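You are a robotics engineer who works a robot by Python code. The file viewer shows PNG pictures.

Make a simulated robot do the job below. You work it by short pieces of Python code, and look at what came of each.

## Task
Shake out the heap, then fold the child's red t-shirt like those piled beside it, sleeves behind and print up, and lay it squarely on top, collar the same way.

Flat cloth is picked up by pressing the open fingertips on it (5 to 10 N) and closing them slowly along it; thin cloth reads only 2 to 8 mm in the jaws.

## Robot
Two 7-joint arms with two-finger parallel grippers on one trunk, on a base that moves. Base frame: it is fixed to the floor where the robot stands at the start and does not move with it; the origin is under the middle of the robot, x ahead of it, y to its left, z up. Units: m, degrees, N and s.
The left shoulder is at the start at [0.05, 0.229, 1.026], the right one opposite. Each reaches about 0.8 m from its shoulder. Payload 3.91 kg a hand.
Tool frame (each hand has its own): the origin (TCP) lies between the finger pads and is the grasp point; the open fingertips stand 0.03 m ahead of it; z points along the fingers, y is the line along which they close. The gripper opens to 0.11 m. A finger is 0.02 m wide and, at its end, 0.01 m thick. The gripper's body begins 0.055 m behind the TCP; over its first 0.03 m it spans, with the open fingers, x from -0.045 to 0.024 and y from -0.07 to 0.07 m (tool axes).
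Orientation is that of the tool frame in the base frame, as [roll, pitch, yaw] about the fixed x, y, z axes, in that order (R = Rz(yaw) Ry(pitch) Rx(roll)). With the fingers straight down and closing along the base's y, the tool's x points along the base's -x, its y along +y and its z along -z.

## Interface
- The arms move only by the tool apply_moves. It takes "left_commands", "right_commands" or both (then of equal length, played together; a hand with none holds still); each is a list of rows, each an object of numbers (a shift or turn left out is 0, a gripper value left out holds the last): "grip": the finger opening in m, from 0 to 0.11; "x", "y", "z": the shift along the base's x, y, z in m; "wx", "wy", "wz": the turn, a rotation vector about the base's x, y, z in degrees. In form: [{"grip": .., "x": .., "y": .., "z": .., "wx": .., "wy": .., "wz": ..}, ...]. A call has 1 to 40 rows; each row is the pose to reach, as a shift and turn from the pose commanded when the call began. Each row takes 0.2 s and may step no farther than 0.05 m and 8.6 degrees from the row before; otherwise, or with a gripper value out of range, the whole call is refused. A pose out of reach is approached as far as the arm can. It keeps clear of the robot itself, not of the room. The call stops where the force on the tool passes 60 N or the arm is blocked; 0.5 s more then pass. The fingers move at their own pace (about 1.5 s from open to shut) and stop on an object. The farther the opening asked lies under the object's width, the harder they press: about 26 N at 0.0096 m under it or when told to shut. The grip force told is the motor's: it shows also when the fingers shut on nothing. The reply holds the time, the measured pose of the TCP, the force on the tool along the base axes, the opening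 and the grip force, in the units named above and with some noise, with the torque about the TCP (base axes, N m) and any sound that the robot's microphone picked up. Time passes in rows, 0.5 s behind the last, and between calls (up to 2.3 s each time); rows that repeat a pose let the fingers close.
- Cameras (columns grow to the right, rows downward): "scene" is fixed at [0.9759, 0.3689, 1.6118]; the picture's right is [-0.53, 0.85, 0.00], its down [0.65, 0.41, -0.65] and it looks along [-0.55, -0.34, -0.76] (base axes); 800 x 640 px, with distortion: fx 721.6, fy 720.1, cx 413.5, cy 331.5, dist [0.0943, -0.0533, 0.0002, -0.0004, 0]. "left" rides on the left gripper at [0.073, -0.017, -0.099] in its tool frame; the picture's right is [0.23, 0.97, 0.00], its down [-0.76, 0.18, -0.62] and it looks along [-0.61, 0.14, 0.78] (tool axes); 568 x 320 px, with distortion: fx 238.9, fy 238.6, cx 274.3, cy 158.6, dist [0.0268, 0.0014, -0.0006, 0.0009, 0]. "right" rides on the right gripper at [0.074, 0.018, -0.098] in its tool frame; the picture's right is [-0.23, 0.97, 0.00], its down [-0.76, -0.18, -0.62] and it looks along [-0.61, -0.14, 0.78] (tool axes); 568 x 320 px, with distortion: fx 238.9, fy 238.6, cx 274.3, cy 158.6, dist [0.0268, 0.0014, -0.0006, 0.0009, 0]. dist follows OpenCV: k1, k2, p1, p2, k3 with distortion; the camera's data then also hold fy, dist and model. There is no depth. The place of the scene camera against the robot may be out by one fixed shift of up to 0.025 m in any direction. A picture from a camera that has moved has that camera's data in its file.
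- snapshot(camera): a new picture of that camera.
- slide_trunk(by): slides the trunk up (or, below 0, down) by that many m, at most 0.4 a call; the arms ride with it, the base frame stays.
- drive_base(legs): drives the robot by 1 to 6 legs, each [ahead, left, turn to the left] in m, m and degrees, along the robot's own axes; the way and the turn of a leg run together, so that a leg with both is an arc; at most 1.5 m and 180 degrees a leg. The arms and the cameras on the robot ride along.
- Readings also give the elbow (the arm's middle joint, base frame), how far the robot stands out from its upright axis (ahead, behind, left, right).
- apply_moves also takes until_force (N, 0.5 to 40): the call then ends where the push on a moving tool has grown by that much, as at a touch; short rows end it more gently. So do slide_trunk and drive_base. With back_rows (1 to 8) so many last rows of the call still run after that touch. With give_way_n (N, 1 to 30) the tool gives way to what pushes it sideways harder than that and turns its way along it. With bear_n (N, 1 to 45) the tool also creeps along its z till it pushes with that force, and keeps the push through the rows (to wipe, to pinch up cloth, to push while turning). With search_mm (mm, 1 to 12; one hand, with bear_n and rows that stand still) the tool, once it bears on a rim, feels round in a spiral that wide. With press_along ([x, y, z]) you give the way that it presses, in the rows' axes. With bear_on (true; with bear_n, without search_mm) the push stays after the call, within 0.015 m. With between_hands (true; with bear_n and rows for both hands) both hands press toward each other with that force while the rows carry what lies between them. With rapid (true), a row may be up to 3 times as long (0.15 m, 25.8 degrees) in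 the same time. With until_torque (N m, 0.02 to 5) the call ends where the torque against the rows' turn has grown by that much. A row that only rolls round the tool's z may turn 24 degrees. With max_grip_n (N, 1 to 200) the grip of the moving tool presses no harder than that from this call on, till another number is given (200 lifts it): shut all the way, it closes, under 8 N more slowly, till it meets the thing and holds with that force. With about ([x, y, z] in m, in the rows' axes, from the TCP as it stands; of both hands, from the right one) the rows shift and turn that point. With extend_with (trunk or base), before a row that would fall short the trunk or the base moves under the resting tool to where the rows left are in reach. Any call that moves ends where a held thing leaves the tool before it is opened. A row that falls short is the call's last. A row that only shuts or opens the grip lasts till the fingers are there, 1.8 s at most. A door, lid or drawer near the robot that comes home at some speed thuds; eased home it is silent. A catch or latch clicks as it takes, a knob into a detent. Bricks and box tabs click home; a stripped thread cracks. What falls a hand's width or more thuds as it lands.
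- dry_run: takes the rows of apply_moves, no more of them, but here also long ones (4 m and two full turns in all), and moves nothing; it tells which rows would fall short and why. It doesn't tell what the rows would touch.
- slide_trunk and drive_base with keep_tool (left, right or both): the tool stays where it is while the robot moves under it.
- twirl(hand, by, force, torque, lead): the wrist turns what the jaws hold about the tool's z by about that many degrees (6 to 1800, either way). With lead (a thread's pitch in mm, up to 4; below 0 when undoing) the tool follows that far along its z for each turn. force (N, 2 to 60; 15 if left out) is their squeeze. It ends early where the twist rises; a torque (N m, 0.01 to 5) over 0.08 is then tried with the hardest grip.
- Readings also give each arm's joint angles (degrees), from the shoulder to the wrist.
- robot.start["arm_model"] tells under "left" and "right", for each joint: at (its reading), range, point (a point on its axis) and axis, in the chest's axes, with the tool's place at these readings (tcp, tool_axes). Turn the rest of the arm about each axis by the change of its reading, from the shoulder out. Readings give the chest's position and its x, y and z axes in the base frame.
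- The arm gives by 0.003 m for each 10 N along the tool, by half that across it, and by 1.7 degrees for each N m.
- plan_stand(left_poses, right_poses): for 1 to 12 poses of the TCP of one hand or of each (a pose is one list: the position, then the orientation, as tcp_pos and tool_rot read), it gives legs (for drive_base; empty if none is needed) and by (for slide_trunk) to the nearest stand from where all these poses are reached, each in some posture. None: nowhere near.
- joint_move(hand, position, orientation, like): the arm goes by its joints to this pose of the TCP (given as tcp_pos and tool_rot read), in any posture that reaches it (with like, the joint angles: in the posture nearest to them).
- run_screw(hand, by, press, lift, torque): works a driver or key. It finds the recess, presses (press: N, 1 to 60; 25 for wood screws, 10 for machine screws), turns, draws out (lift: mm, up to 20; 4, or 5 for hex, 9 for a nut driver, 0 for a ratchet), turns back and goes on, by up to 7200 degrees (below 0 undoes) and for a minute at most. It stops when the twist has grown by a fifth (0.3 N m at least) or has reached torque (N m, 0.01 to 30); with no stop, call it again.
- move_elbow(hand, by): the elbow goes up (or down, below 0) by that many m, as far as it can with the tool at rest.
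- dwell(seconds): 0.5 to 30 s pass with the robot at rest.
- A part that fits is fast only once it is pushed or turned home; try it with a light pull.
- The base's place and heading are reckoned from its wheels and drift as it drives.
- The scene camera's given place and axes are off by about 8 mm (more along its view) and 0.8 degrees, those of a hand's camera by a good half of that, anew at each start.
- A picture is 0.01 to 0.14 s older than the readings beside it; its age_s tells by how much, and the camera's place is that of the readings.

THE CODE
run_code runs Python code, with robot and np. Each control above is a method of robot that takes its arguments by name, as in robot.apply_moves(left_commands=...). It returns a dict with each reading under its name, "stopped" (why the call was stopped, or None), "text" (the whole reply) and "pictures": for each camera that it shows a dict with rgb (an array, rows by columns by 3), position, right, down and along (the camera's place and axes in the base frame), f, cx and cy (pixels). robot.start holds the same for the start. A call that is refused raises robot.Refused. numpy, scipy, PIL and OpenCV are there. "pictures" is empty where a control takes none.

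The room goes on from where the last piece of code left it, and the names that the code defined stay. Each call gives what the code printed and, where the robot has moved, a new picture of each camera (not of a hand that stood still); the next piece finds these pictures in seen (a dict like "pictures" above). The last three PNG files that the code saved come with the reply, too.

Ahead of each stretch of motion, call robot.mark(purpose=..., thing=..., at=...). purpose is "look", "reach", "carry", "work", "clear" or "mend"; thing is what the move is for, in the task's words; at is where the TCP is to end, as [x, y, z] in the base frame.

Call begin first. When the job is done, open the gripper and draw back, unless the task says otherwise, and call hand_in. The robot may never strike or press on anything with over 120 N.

Request:
begin()

```text
The code runs in /workdir/runs/start0.
clock: 0.0
left_tcp_pos: [0.4274, 0.2976, 1.0799]
left_tool_rot: [-179.9, -0.2, 179.7]
left_force: [0.0, 0.0, 0.0]
left_torque: [0.0, 0.0, 0.0]
left_finger_gap: 0.11
left_grip_force: 0.1
left_joint angles: [-24.8, 136.6, 41.2, 91.3, 131.7, -94.8, 29.4]
left_elbow: [0.162, 0.433, 1.2322]
right_tcp_pos: [0.3296, -0.1305, 1.1459]
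right_tool_rot: [179.6, 0.5, 179.8]
right_force: [0.0, 0.0, 0.0]
right_torque: [0.0, 0.0, 0.0]
right_finger_gap: 0.11
right_grip_force: 0.2
right_joint angles: [154.4, 32.7, -111.4, 98.8, -36.3, 99.5, -119.3]
right_elbow: [0.1741, -0.3811, 1.2671]
trunk travel left (down, up): [-0.246, 0.257]
robot x, y, heading: [0.0017, -0.0015, -0.1]
stands out: [0.47, 0.3, 0.51, 0.45]
chest position: [0.0002, 0.0001, 1.026]
chest axes: [[1.0, 0.0, 0.0], [0.0, 1.0, 0.0], [0.0, 0.0, 1.0]]
at 0 s; pictures: scene, right, left
```

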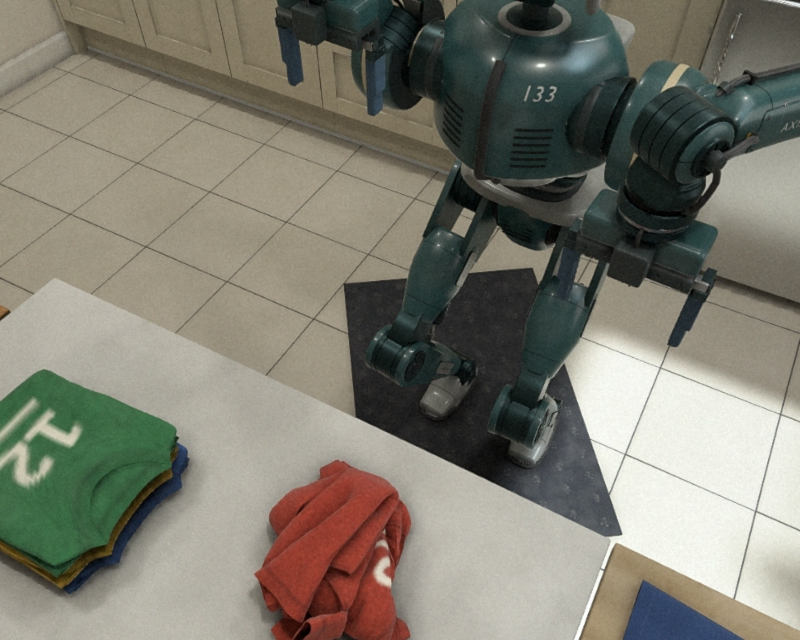

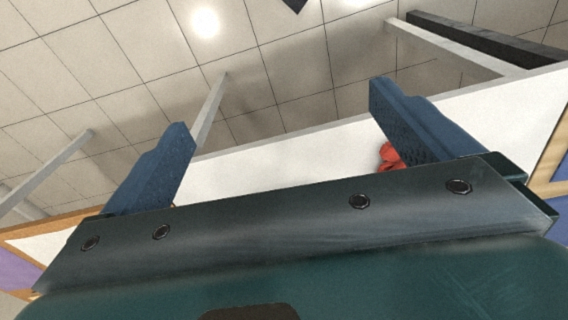

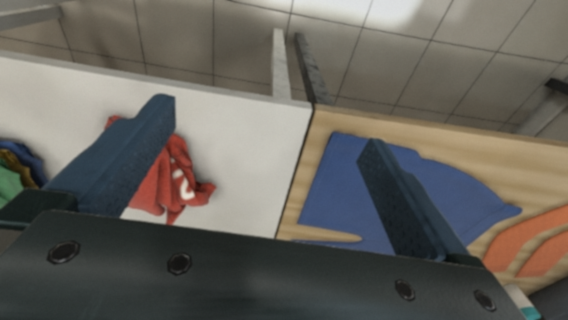

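```python
import cv2, json
from PIL import Image
st=robot.start
for k,v in st.items():
    if k=='pictures':
        for c,p in v.items():
            print(c,{a:(b if a!='rgb' else b.shape) for a,b in p.items()})
    else: print(k,v)
print([m for m in dir(robot) if not m.startswith('_')])
im=st['pictures']['scene']['rgb']
Image.fromarray(im[300:640,0:500]).resize((1500,1020),Image.LANCZOS).save('a.png')
```

```text
stopped None
text clock: 0.0
left_tcp_pos: [0.4274, 0.2976, 1.0799]
left_tool_rot: [-179.9, -0.2, 179.7]
left_force: [0.0, 0.0, 0.0]
left_torque: [0.0, 0.0, 0.0]
left_finger_gap: 0.11
left_grip_force: 0.1
left_joint angles: [-24.8, 136.6, 41.2, 91.3, 131.7, -94.8, 29.4]
left_elbow: [0.162, 0.433, 1.2322]
right_tcp_pos: [0.3296, -0.1305, 1.1459]
right_tool_rot: [179.6, 0.5, 179.8]
right_force: [0.0, 0.0, 0.0]
right_torque: [0.0, 0.0, 0.0]
right_finger_gap: 0.11
right_grip_force: 0.2
right_joint angles: [154.4, 32.7, -111.4, 98.8, -36.3, 99.5, -119.3]
right_elbow: [0.1741, -0.3811, 1.2671]
trunk travel left (down, up): [-0.246, 0.257]
robot x, y, heading: [0.0017, -0.0015, -0.1]
stands out: [0.47, 0.3, 0.51, 0.45]
chest position: [0.0002, 0.0001, 1.026]
chest axes: [[1.0, 0.0, 0.0], [0.0, 1.0, 0.0], [0.0, 0.0, 1.0]]
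clock 0.0
left_tcp_pos [0.4274, 0.2976, 1.0799]
left_tool_rot [-179.9, -0.2, 179.7]
left_force [0.0, 0.0, 0.0]
left_torque [0.0, 0.0, 0.0]
left_finger_gap 0.11
left_grip_force 0.1
left_joint angles [-24.8, 136.6, 41.2, 91.3, 131.7, -94.8, 29.4]
left_elbow [0.162, 0.433, 1.2322]
right_tcp_pos [0.3296, -0.1305, 1.1459]
right_tool_rot [179.6, 0.5, 179.8]
right_force [0.0, 0.0, 0.0]
right_torque [0.0, 0.0, 0.0]
right_finger_gap 0.11
right_grip_force 0.2
right_joint angles [154.4, 32.7, -111.4, 98.8, -36.3, 99.5, -119.3]
right_elbow [0.1741, -0.3811, 1.2671]
trunk travel left (down, up) [-0.246, 0.257]
robot x, y, heading [0.0017, -0.0015, -0.1]
stands out [0.47, 0.3, 0.51, 0.45]
chest position [0.0002, 0.0001, 1.026]
chest axes [[1.0, 0.0, 0.0], [0.0, 1.0, 0.0], [0.0, 0.0, 1.0]]
scene {'position': array([0.9759, 0.3689, 1.6118]), 'right': array([-0.5329,  0.8462,  0.    ]), 'down': array([ 0.6464,  0.4071, -0.6453]), 'along': array([-0.5461, -0.3439, -0.7639]), 'f': 721.6, 'cx': 413.5, 'cy': 331.5, 'fy': 720.1, 'dist': array([ 0.0943, -0.0533,  0.0002, -0.0004,  0.    ]), 'model': 'radial', 'age_s': 0.03, 'rgb': (640, 800, 3)}
right {'position': array([ 0.2547, -0.1129,  1.2428]), 'right': array([0.2307, 0.973 , 0.009 ]), 'down': array([ 0.7563, -0.1851,  0.6274]), 'along': array([ 0.6121, -0.138 , -0.7786]), 'f': 238.9, 'cx': 274.3, 'cy': 158.6, 'fy': 238.6, 'dist': array([ 0.0268,  0.0014, -0.0006,  0.0009,  0.    ]), 'model': 'radial', 'age_s': 0.038, 'rgb': (320, 568, 3)}
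left {'position': array([0.354 , 0.2808, 1.1784]), 'right': array([-2.231e-01,  9.748e-01,  1.000e-04]), 'down': array([0.7653, 0.175 , 0.6194]), 'along': array([ 0.6038,  0.1383, -0.785 ]), 'f': 238.9, 'cx': 274.3, 'cy': 158.6, 'fy': 238.6, 'dist': array([ 0.0268,  0.0014, -0.0006,  0.0009,  0.    ]), 'model': 'radial', 'age_s': 0.042, 'rgb': (320, 568, 3)}
arm_model {'left': {'at': [-24.82, 136.56, 41.2, 91.29, 131.7, -94.77, 29.42], 'range': [[-66.0, 170.0], [-23.0, 147.0], [-147.0, 147.0], [2.0, 144.0], [-164.0, 164.0], [-115.0, 115.0], [-172.0, 172.0]], 'point': [[0.05, 0.1646, 0.0], [0.05, 0.229, 0.0], [0.0783, 0.293, 0.0613], [0.1619, 0.4326, 0.2062], [0.2516, 0.3988, 0.2271], [0.4282, 0.2981, 0.2436], [0.428, 0.298, 0.1886]], 'axis': [[0.0, -1.0, 0.0], [0.9076, 0.0, -0.4197], [-0.3048, -0.6877, -0.659], [0.3807, 0.5463, -0.7461], [-0.866, 0.4936, -0.0805], [-0.4954, -0.8687, 0.0028], [0.0036, 0.0011, 1.0]], 'slides': [False, False, False, False, False, False, False], 'tcp': [0.4275, 0.2979, 0.0536], 'tool_axes': [[-1.0, 0.0048, 0.0036], [0.0048, 1.0, -0.0011], [-0.0036, -0.0011, -1.0]]}, 'right': {'at': [154.38, 32.65, -111.43, 98.8, -36.32, 99.5, -119.29], 'range': [[-66.0, 170.0], [-23.0, 147.0], [-147.0, 147.0], [2.0, 144.0], [-164.0, 164.0], [-115.0, 115.0], [-172.0, 172.0]], 'point': [[0.05, -0.1646, 0.0], [0.05, -0.229, 0.0], [0.0839, -0.2792, 0.0706], [0.1738, -0.3806, 0.2412], [0.2292, -0.3066, 0.274], [0.328, -0.1317, 0.3097], [0.3285, -0.1313, 0.2547]], 'axis': [[0.0, -1.0, 0.0], [0.9017, 0.0, -0.4324], [0.3641, -0.5395, 0.7592], [-0.7541, 0.3077, 0.5803], [0.4846, 0.857, 0.1752], [-0.8702, 0.4927, -0.0036], [0.0082, 0.0072, -0.9999]], 'slides': [False, False, False, False, False, False, False], 'tcp': [0.3296, -0.1304, 0.1197], 'tool_axes': [[-1.0, 0.0041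, -0.0082], [0.004, 1.0, 0.0073], [0.0082, 0.0072, -0.9999]]}}
['Refused', 'start']
at 0 s; pictures: a.png
```

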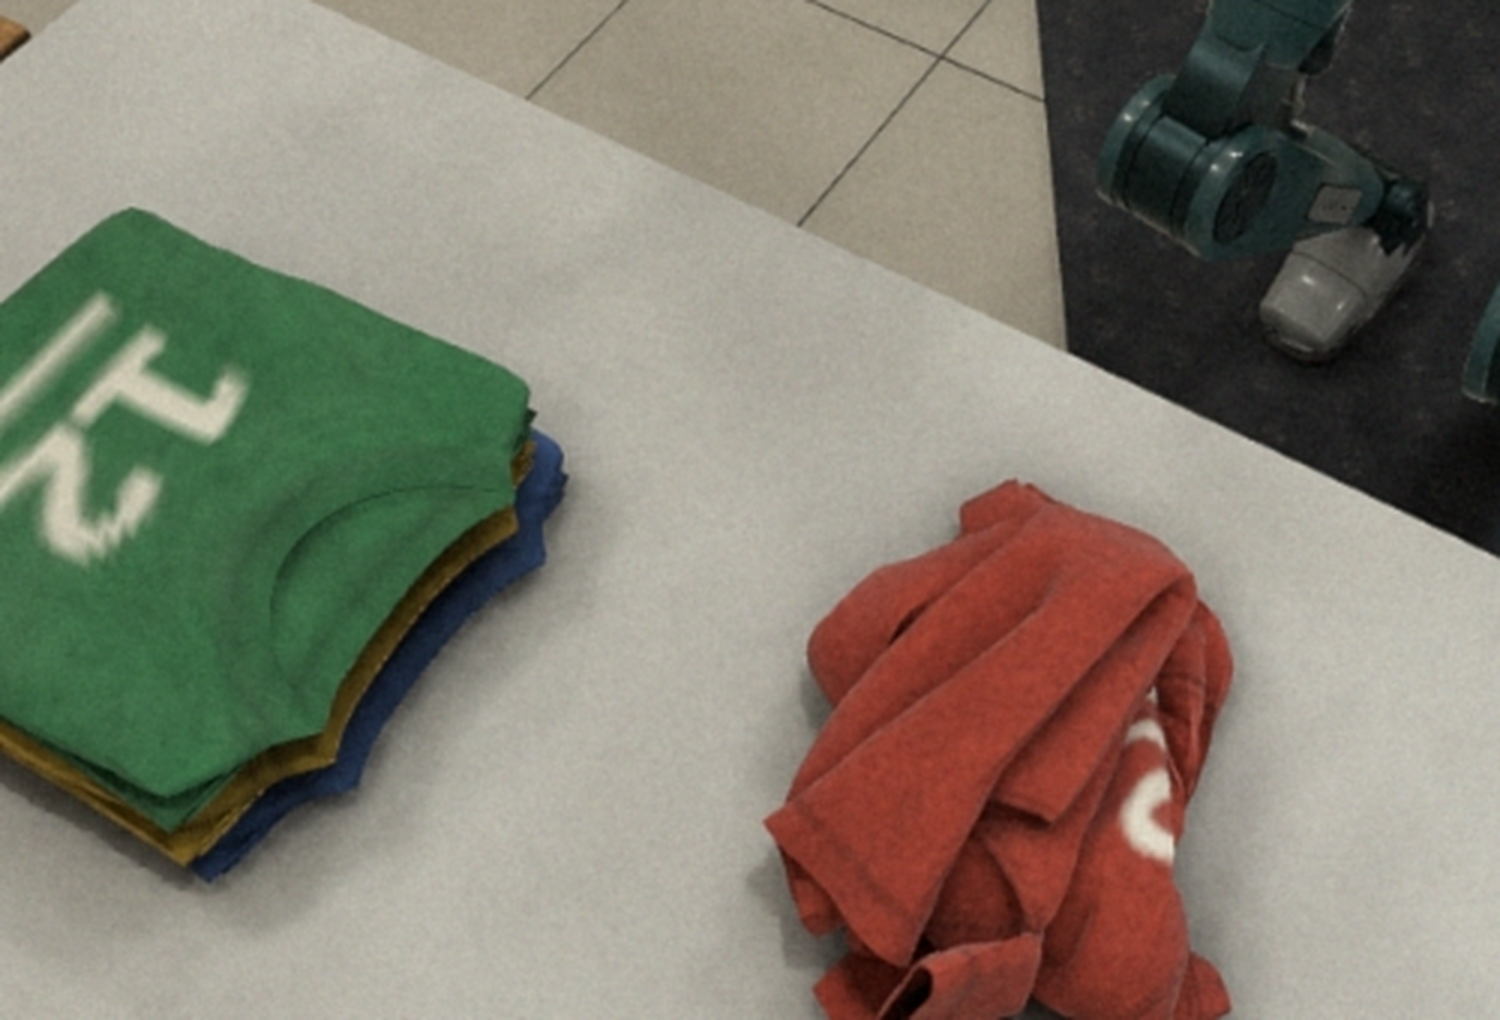

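```python
from scipy.spatial.transform import Rotation as Rot
def Kof(p): return np.array([[p['f'],0,p['cx']],[0,p['fy'],p['cy']],[0,0,1.]])
def Rof(p):
    M=np.array([p['right'],p['down'],p['along']],float); u,s,vt=np.linalg.svd(M); return u@vt
def ray(p,uv):
    x=cv2.undistortPoints(np.array([[uv]],float),Kof(p),np.array(p['dist'],float))[0,0]
    d=Rof(p).T@np.array([x[0],x[1],1]); return np.array(p['position'],float),d/np.linalg.norm(d)
def onz(p,uv,z):
    o,d=ray(p,uv); return o+d*(z-o[2])/d[2]
def proj(p,P):
    P=np.atleast_2d(np.array(P,float)); c=(P-np.array(p['position']))@Rof(p).T
    x=c[:,0]/c[:,2]; y=c[:,1]/c[:,2]; k1,k2,p1,p2,k3=p['dist']; r2=x*x+y*y
    f=1+k1*r2+k2*r2*r2
    xd=x*f+2*p1*x*y+p2*(r2+2*x*x); yd=y*f+p1*(r2+2*y*y)+2*p2*x*y
    out=np.stack([p['f']*xd+p['cx'],p['fy']*yd+p['cy']],1)
    out[(c[:,2]<=0.01)|(r2>(1.0 if p['f']>500 else 4))]=-1e4
    return out
def tri(*obs):
    A=np.zeros((3,3));b=np.zeros(3);rs=[ray(p,uv) for p,uv in obs]
    for o,d in rs:
        M=np.eye(3)-np.outer(d,d);A+=M;b+=M@o
    X=np.linalg.solve(A,b); return X,[round(float(np.linalg.norm(np.cross(X-o,d))),4) for o,d in rs]
def topview(p,z,x0=0.2,x1=1.0,y0=-0.7,y1=0.5,s=1000,grid=True,name=None):
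    # image: up = +x, left=+y
    H=int((x1-x0)*s);W=int((y1-y0)*s)
    xs=x1-np.arange(H)/s; ys=y1-np.arange(W)/s
    X,Y=np.meshgrid(xs,ys,indexing='ij')
    uv=proj(p,np.stack([X.ravel(),Y.ravel(),np.full(X.size,z)],1)).astype(np.float32)
    im=cv2.remap(np.ascontiguousarray(p['rgb']),uv[:,0].reshape(H,W),uv[:,1].reshape(H,W),cv2.INTER_CUBIC)
    if grid:
        ov=im.copy()
        for x in np.arange(np.ceil(x0*20)/20,x1,0.05):
            r=int(round((x1-x)*s)); cv2.line(ov,(0,r),(W,r),(0,255,255),1); cv2.putText(im,'%.2f'%x,(2,r-2),0,0.45,(255,255,0),1); cv2.putText(ov,'%.2f'%x,(2,r-2),0,0.45,(255,255,0),1)
        for y in np.arange(np.ceil(y0*20)/20,y1,0.05):
            c=int(round((y1-y)*s)); cv2.line(ov,(c,0),(c,H),(0,255,255),1); cv2.putText(im,'%.2f'%y,(c+2,12),0,0.4,(255,255,0),1); cv2.putText(ov,'%.2f'%y,(c+2,12),0,0.4,(255,255,0),1)
        im=cv2.addWeighted(im,0.75,ov,0.25,0)
    if name: Image.fromarray(im).save(name)
    return im
def crop(p,x0,y0,x1,y1,k,name,gain=1):
    im=np.clip(p['rgb'][y0:y1,x0:x1].astype(float)*gain,0,255).astype(np.uint8)
    Image.fromarray(im).resize((int((x1-x0)*k),int((y1-y0)*k)),Image.LANCZOS).save(name)
P0=robot.start['pictures']
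S,L,R_=P0['scene'],P0['left'],P0['right']
print(tri((S,(609,539)),(L,(312,104))))
print(tri((S,(609,539)),(L,(312,104)),(R_,(570,62))))
print(tri((S,(384,572)),(L,(186,190))))
print(tri((S,(645,581)),(L,(333,132))))
crop(L,0,0,568,320,3,'b.png'); crop(R_,0,0,568,320,3,'c.png')
```

```text
(array([0.52715883, 0.37837224, 0.77708593]), [0.0116, 0.0116])
(array([0.52658195, 0.37907451, 0.78015495]), [0.0129, 0.0104, 0.0028])
(array([0.73142732, 0.18152544, 0.84164669]), [0.0044, 0.0044])
(array([0.56275406, 0.42954456, 0.79808842]), [0.0104, 0.0104])
at 0 s; pictures: b.png, c.png
```

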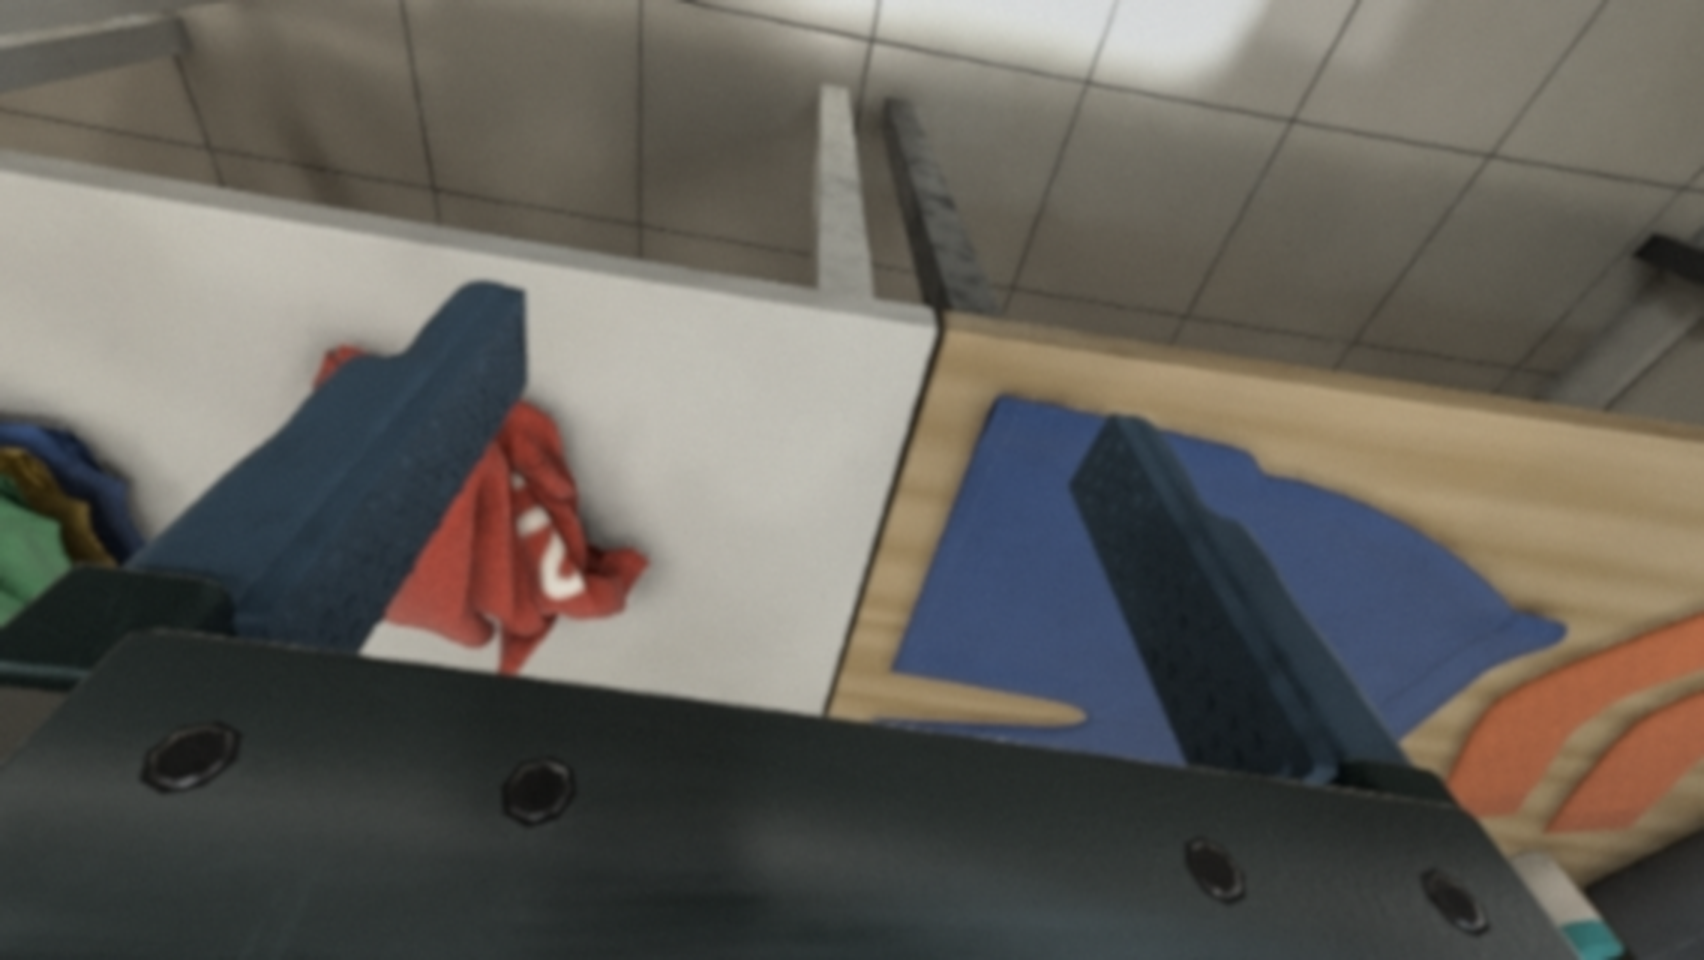

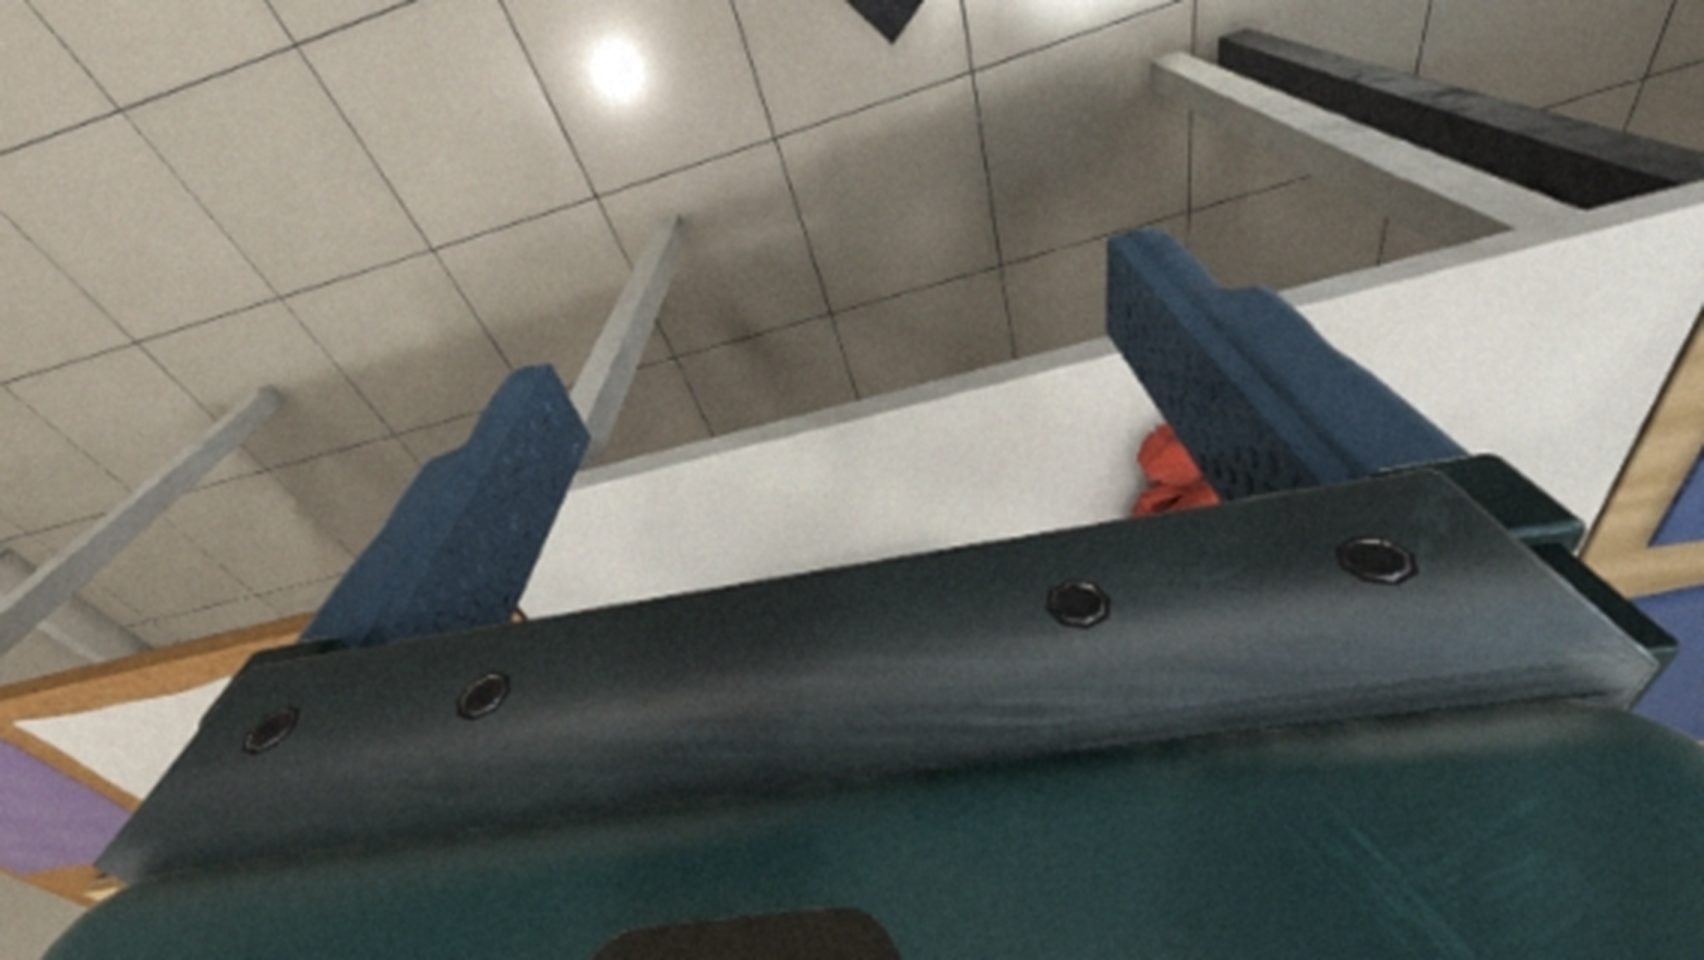

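```python
print(tri((S,(609,539)),(L,(312,108))))
a=topview(S,0.79,0.4,1.1,-0.7,0.6,1000,name='a.png')
b=topview(L,0.79,0.4,1.1,-0.7,0.6,1000,name='b.png')
c=topview(R_,0.79,0.4,1.1,-0.7,0.6,1000,name='c.png')
```

```text
(array([0.53122789, 0.37855141, 0.78486273]), [0.0118, 0.0118])
at 0 s; pictures: a.png, b.png, c.png
```

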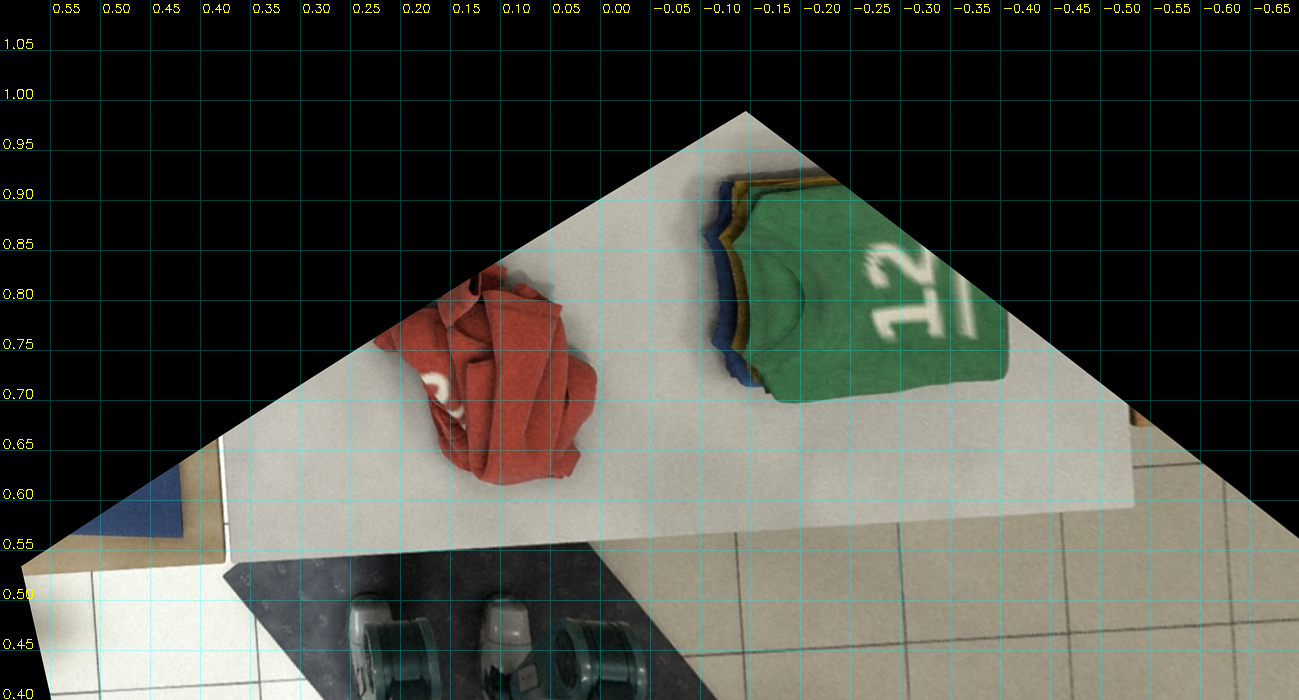

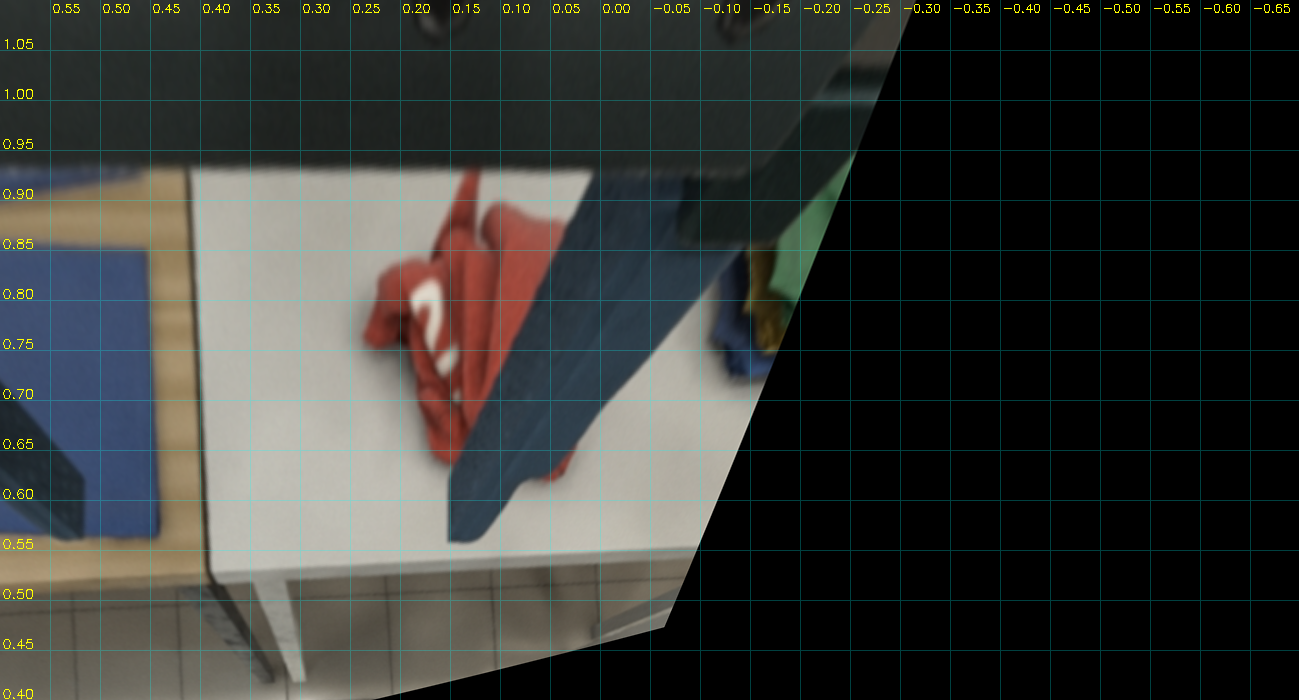

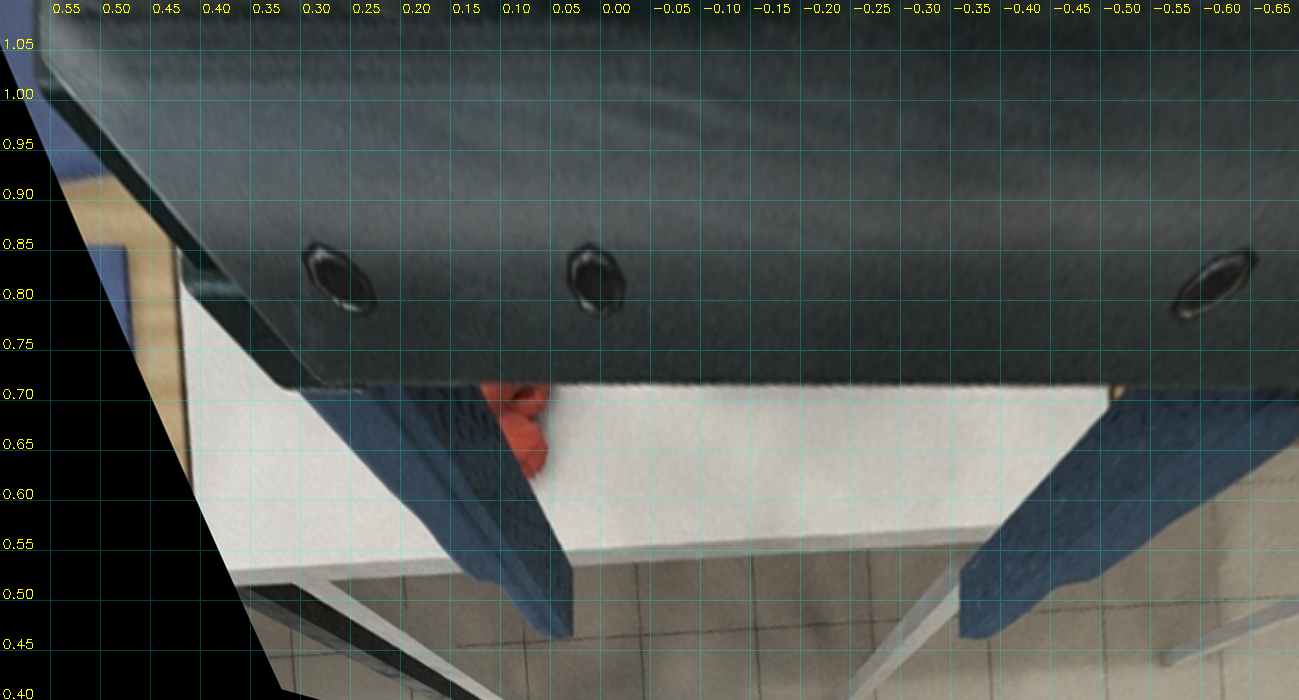

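```python
import time
def ony(p,uv,y):
    o,d=ray(p,uv); return o+d*(y-o[1])/d[1]
print('knee R',ony(S,(385,365),-0.11),'knee L',ony(S,(515,425),0.11))
print('toe R',onz(S,(432,418),0.0),'toe L',onz(S,(522,466),0.0))
for uv in [(497,62),(485,110),(477,150),(480,178),(490,200)]: print('chest',uv,ony(S,uv,0.0))
print(robot.plan_stand(left_poses=[[0.8,0.04,0.83,180,0,180]],right_poses=[[0.93,-0.14,0.85,180,0,180]])['text'])
ims=[robot.snapshot(camera='scene') for i in range(6)]
print(ims[0].keys())
Sa=dict(ims[0]['pictures']['scene']); Sa['rgb']=np.mean([i['pictures']['scene']['rgb'] for i in ims],0).astype(np.uint8)
S0=Sa
crop(Sa,230,440,440,640,5,'a.png',1.4)
crop(Sa,0,350,210,610,4,'b.png',1.4)
```

```text
knee R [ 0.31443747 -0.11        0.5508452 ] knee L [0.17001279 0.11       0.34039516]
toe R [ 0.05212499 -0.15486525  0.        ] toe L [0.05367929 0.11058316 0.        ]
chest (497, 62) [0.19106754 0.         1.12433754]
chest (485, 110) [0.21339309 0.         1.06818746]
chest (477, 150) [0.22724254 0.         1.01431332]
chest (480, 178) [0.21000615 0.         0.95588261]
chest (490, 200) [0.16758264 0.         0.88592627]
legs: [[0.375, 0.0, 0.0], [0.0, 0.0, 15.0]]
by: 0.0
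dict_keys(['stopped', 'text', 'taken', 'pictures'])
at 0 s; pictures: scene, a.png, b.png
```

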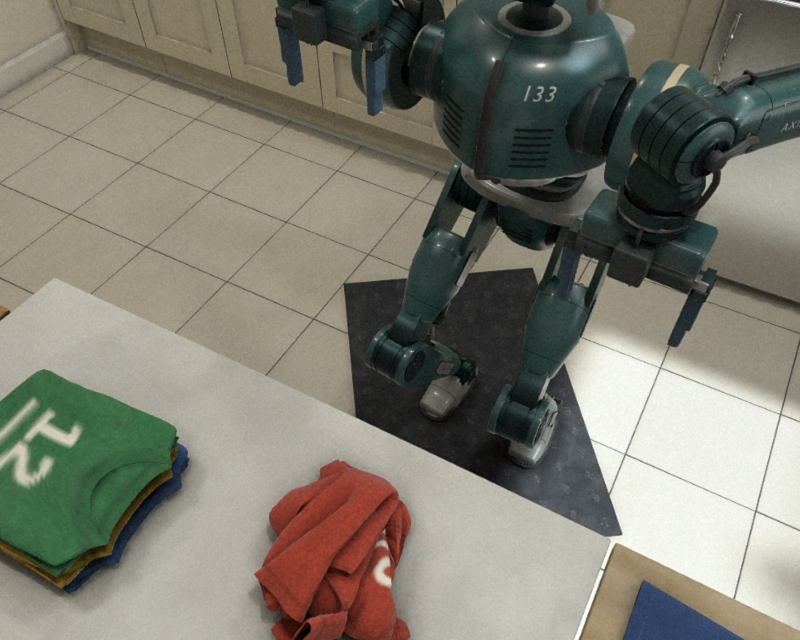

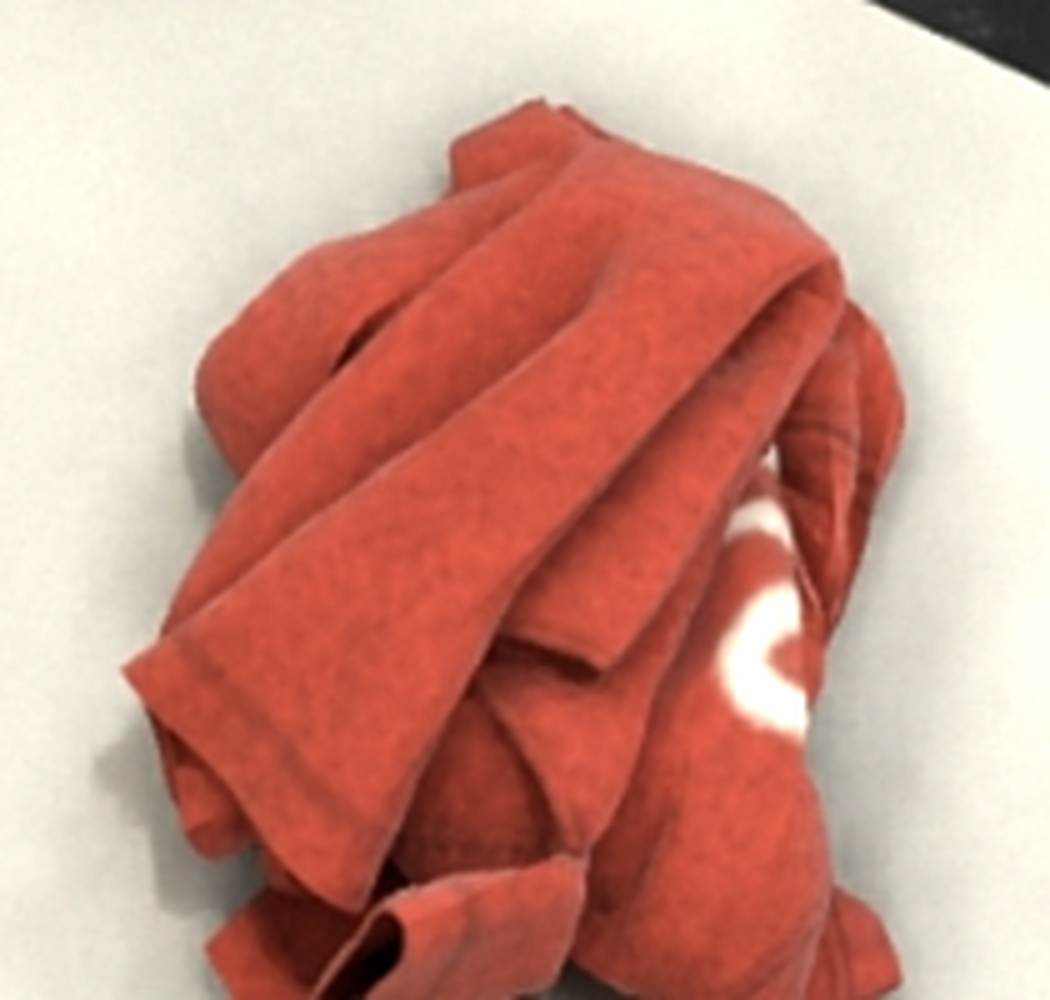

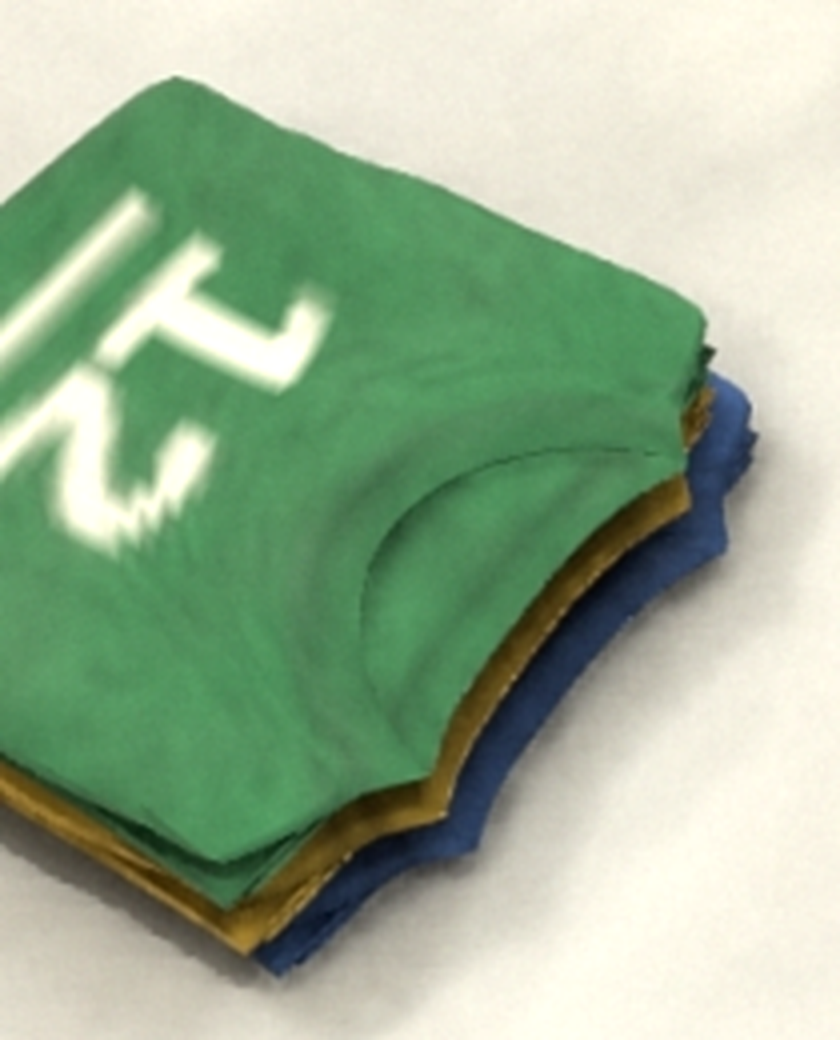

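```python
robot.mark(purpose='reach',thing="the heap (child's red t-shirt)",at=[0.69,0.38,1.2])
t=time.time()
r=robot.slide_trunk(by=0.12); print(r['stopped'],r['clock'])
r=robot.drive_base(legs=[[0.26,0.08,0]]); print(r['text']); print(time.time()-t)
cur=r
```

```text
None 2.0
clock: 4.2
left_tcp_pos: [0.687, 0.3785, 1.1992]
left_tool_rot: [-179.9, -0.2, 179.8]
left_force: [0.0, -0.1, -0.3]
left_torque: [0.01, -0.01, 0.0]
left_finger_gap: 0.11
left_grip_force: 0.0
left_joint angles: [-24.8, 136.6, 41.1, 91.4, 131.7, -94.6, 29.4]
left_elbow: [0.4209, 0.513, 1.353]
right_tcp_pos: [0.5896, -0.0496, 1.2656]
right_tool_rot: [179.6, 0.5, 179.8]
right_force: [0.0, -0.2, -0.1]
right_torque: [0.02, -0.01, 0.0]
right_finger_gap: 0.11
right_grip_force: 0.2
right_joint angles: [154.4, 32.6, -111.5, 98.9, -36.3, 99.4, -119.3]
right_elbow: [0.433, -0.3, 1.3881]
trunk travel left (down, up): [-0.367, 0.136]
robot x, y, heading: [0.2607, 0.0806, 0.0]
stands out: [0.47, 0.3, 0.51, 0.45]
chest position: [0.2597, 0.0804, 1.1464]
chest axes: [[1.0, 0.0009, -0.0004], [-0.0009, 1.0, -0.0002], [0.0004, 0.0002, 1.0]]
0.7797408103942871
at 4 s; pictures: scene, right, left
```

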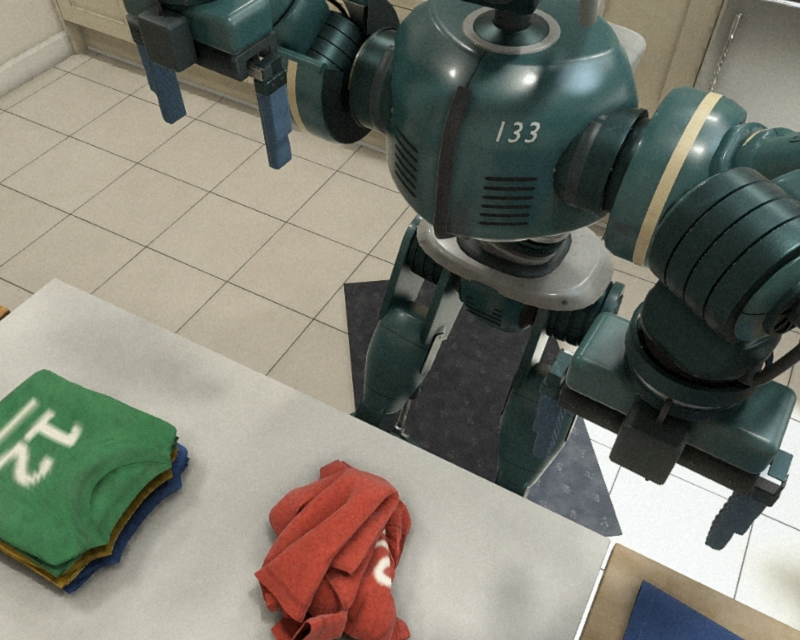

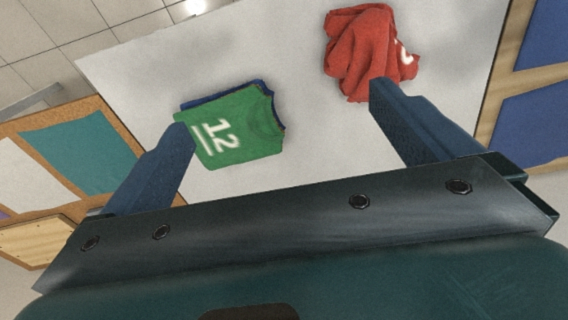

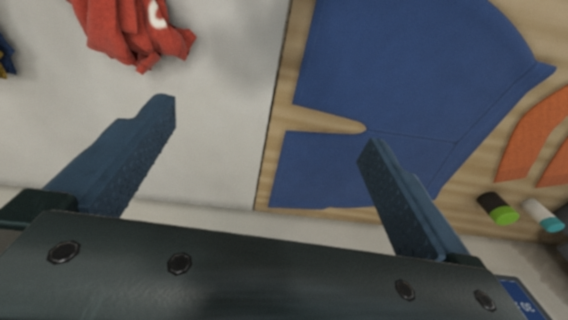

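```python
def snap(c,n=4):
    ims=[robot.snapshot(camera=c)['pictures'][c] for i in range(n)]
    p=dict(ims[-1]); p['rgb']=np.mean([i['rgb'] for i in ims],0).astype(np.uint8); return p
S1,L1,R1=snap('scene'),snap('left'),snap('right')
a=topview(R1,0.785,0.5,1.35,-0.65,0.6,900); b=topview(L1,0.785,0.5,1.35,-0.65,0.6,900)
Image.fromarray(np.vstack([a,b])).save('a.png')
crop(R1,310,0,430,115,8,'b.png',1.2)
crop(L1,55,0,215,90,7,'c.png',1.2)
```

```text
at 4 s; pictures: a.png, b.png, c.png
```

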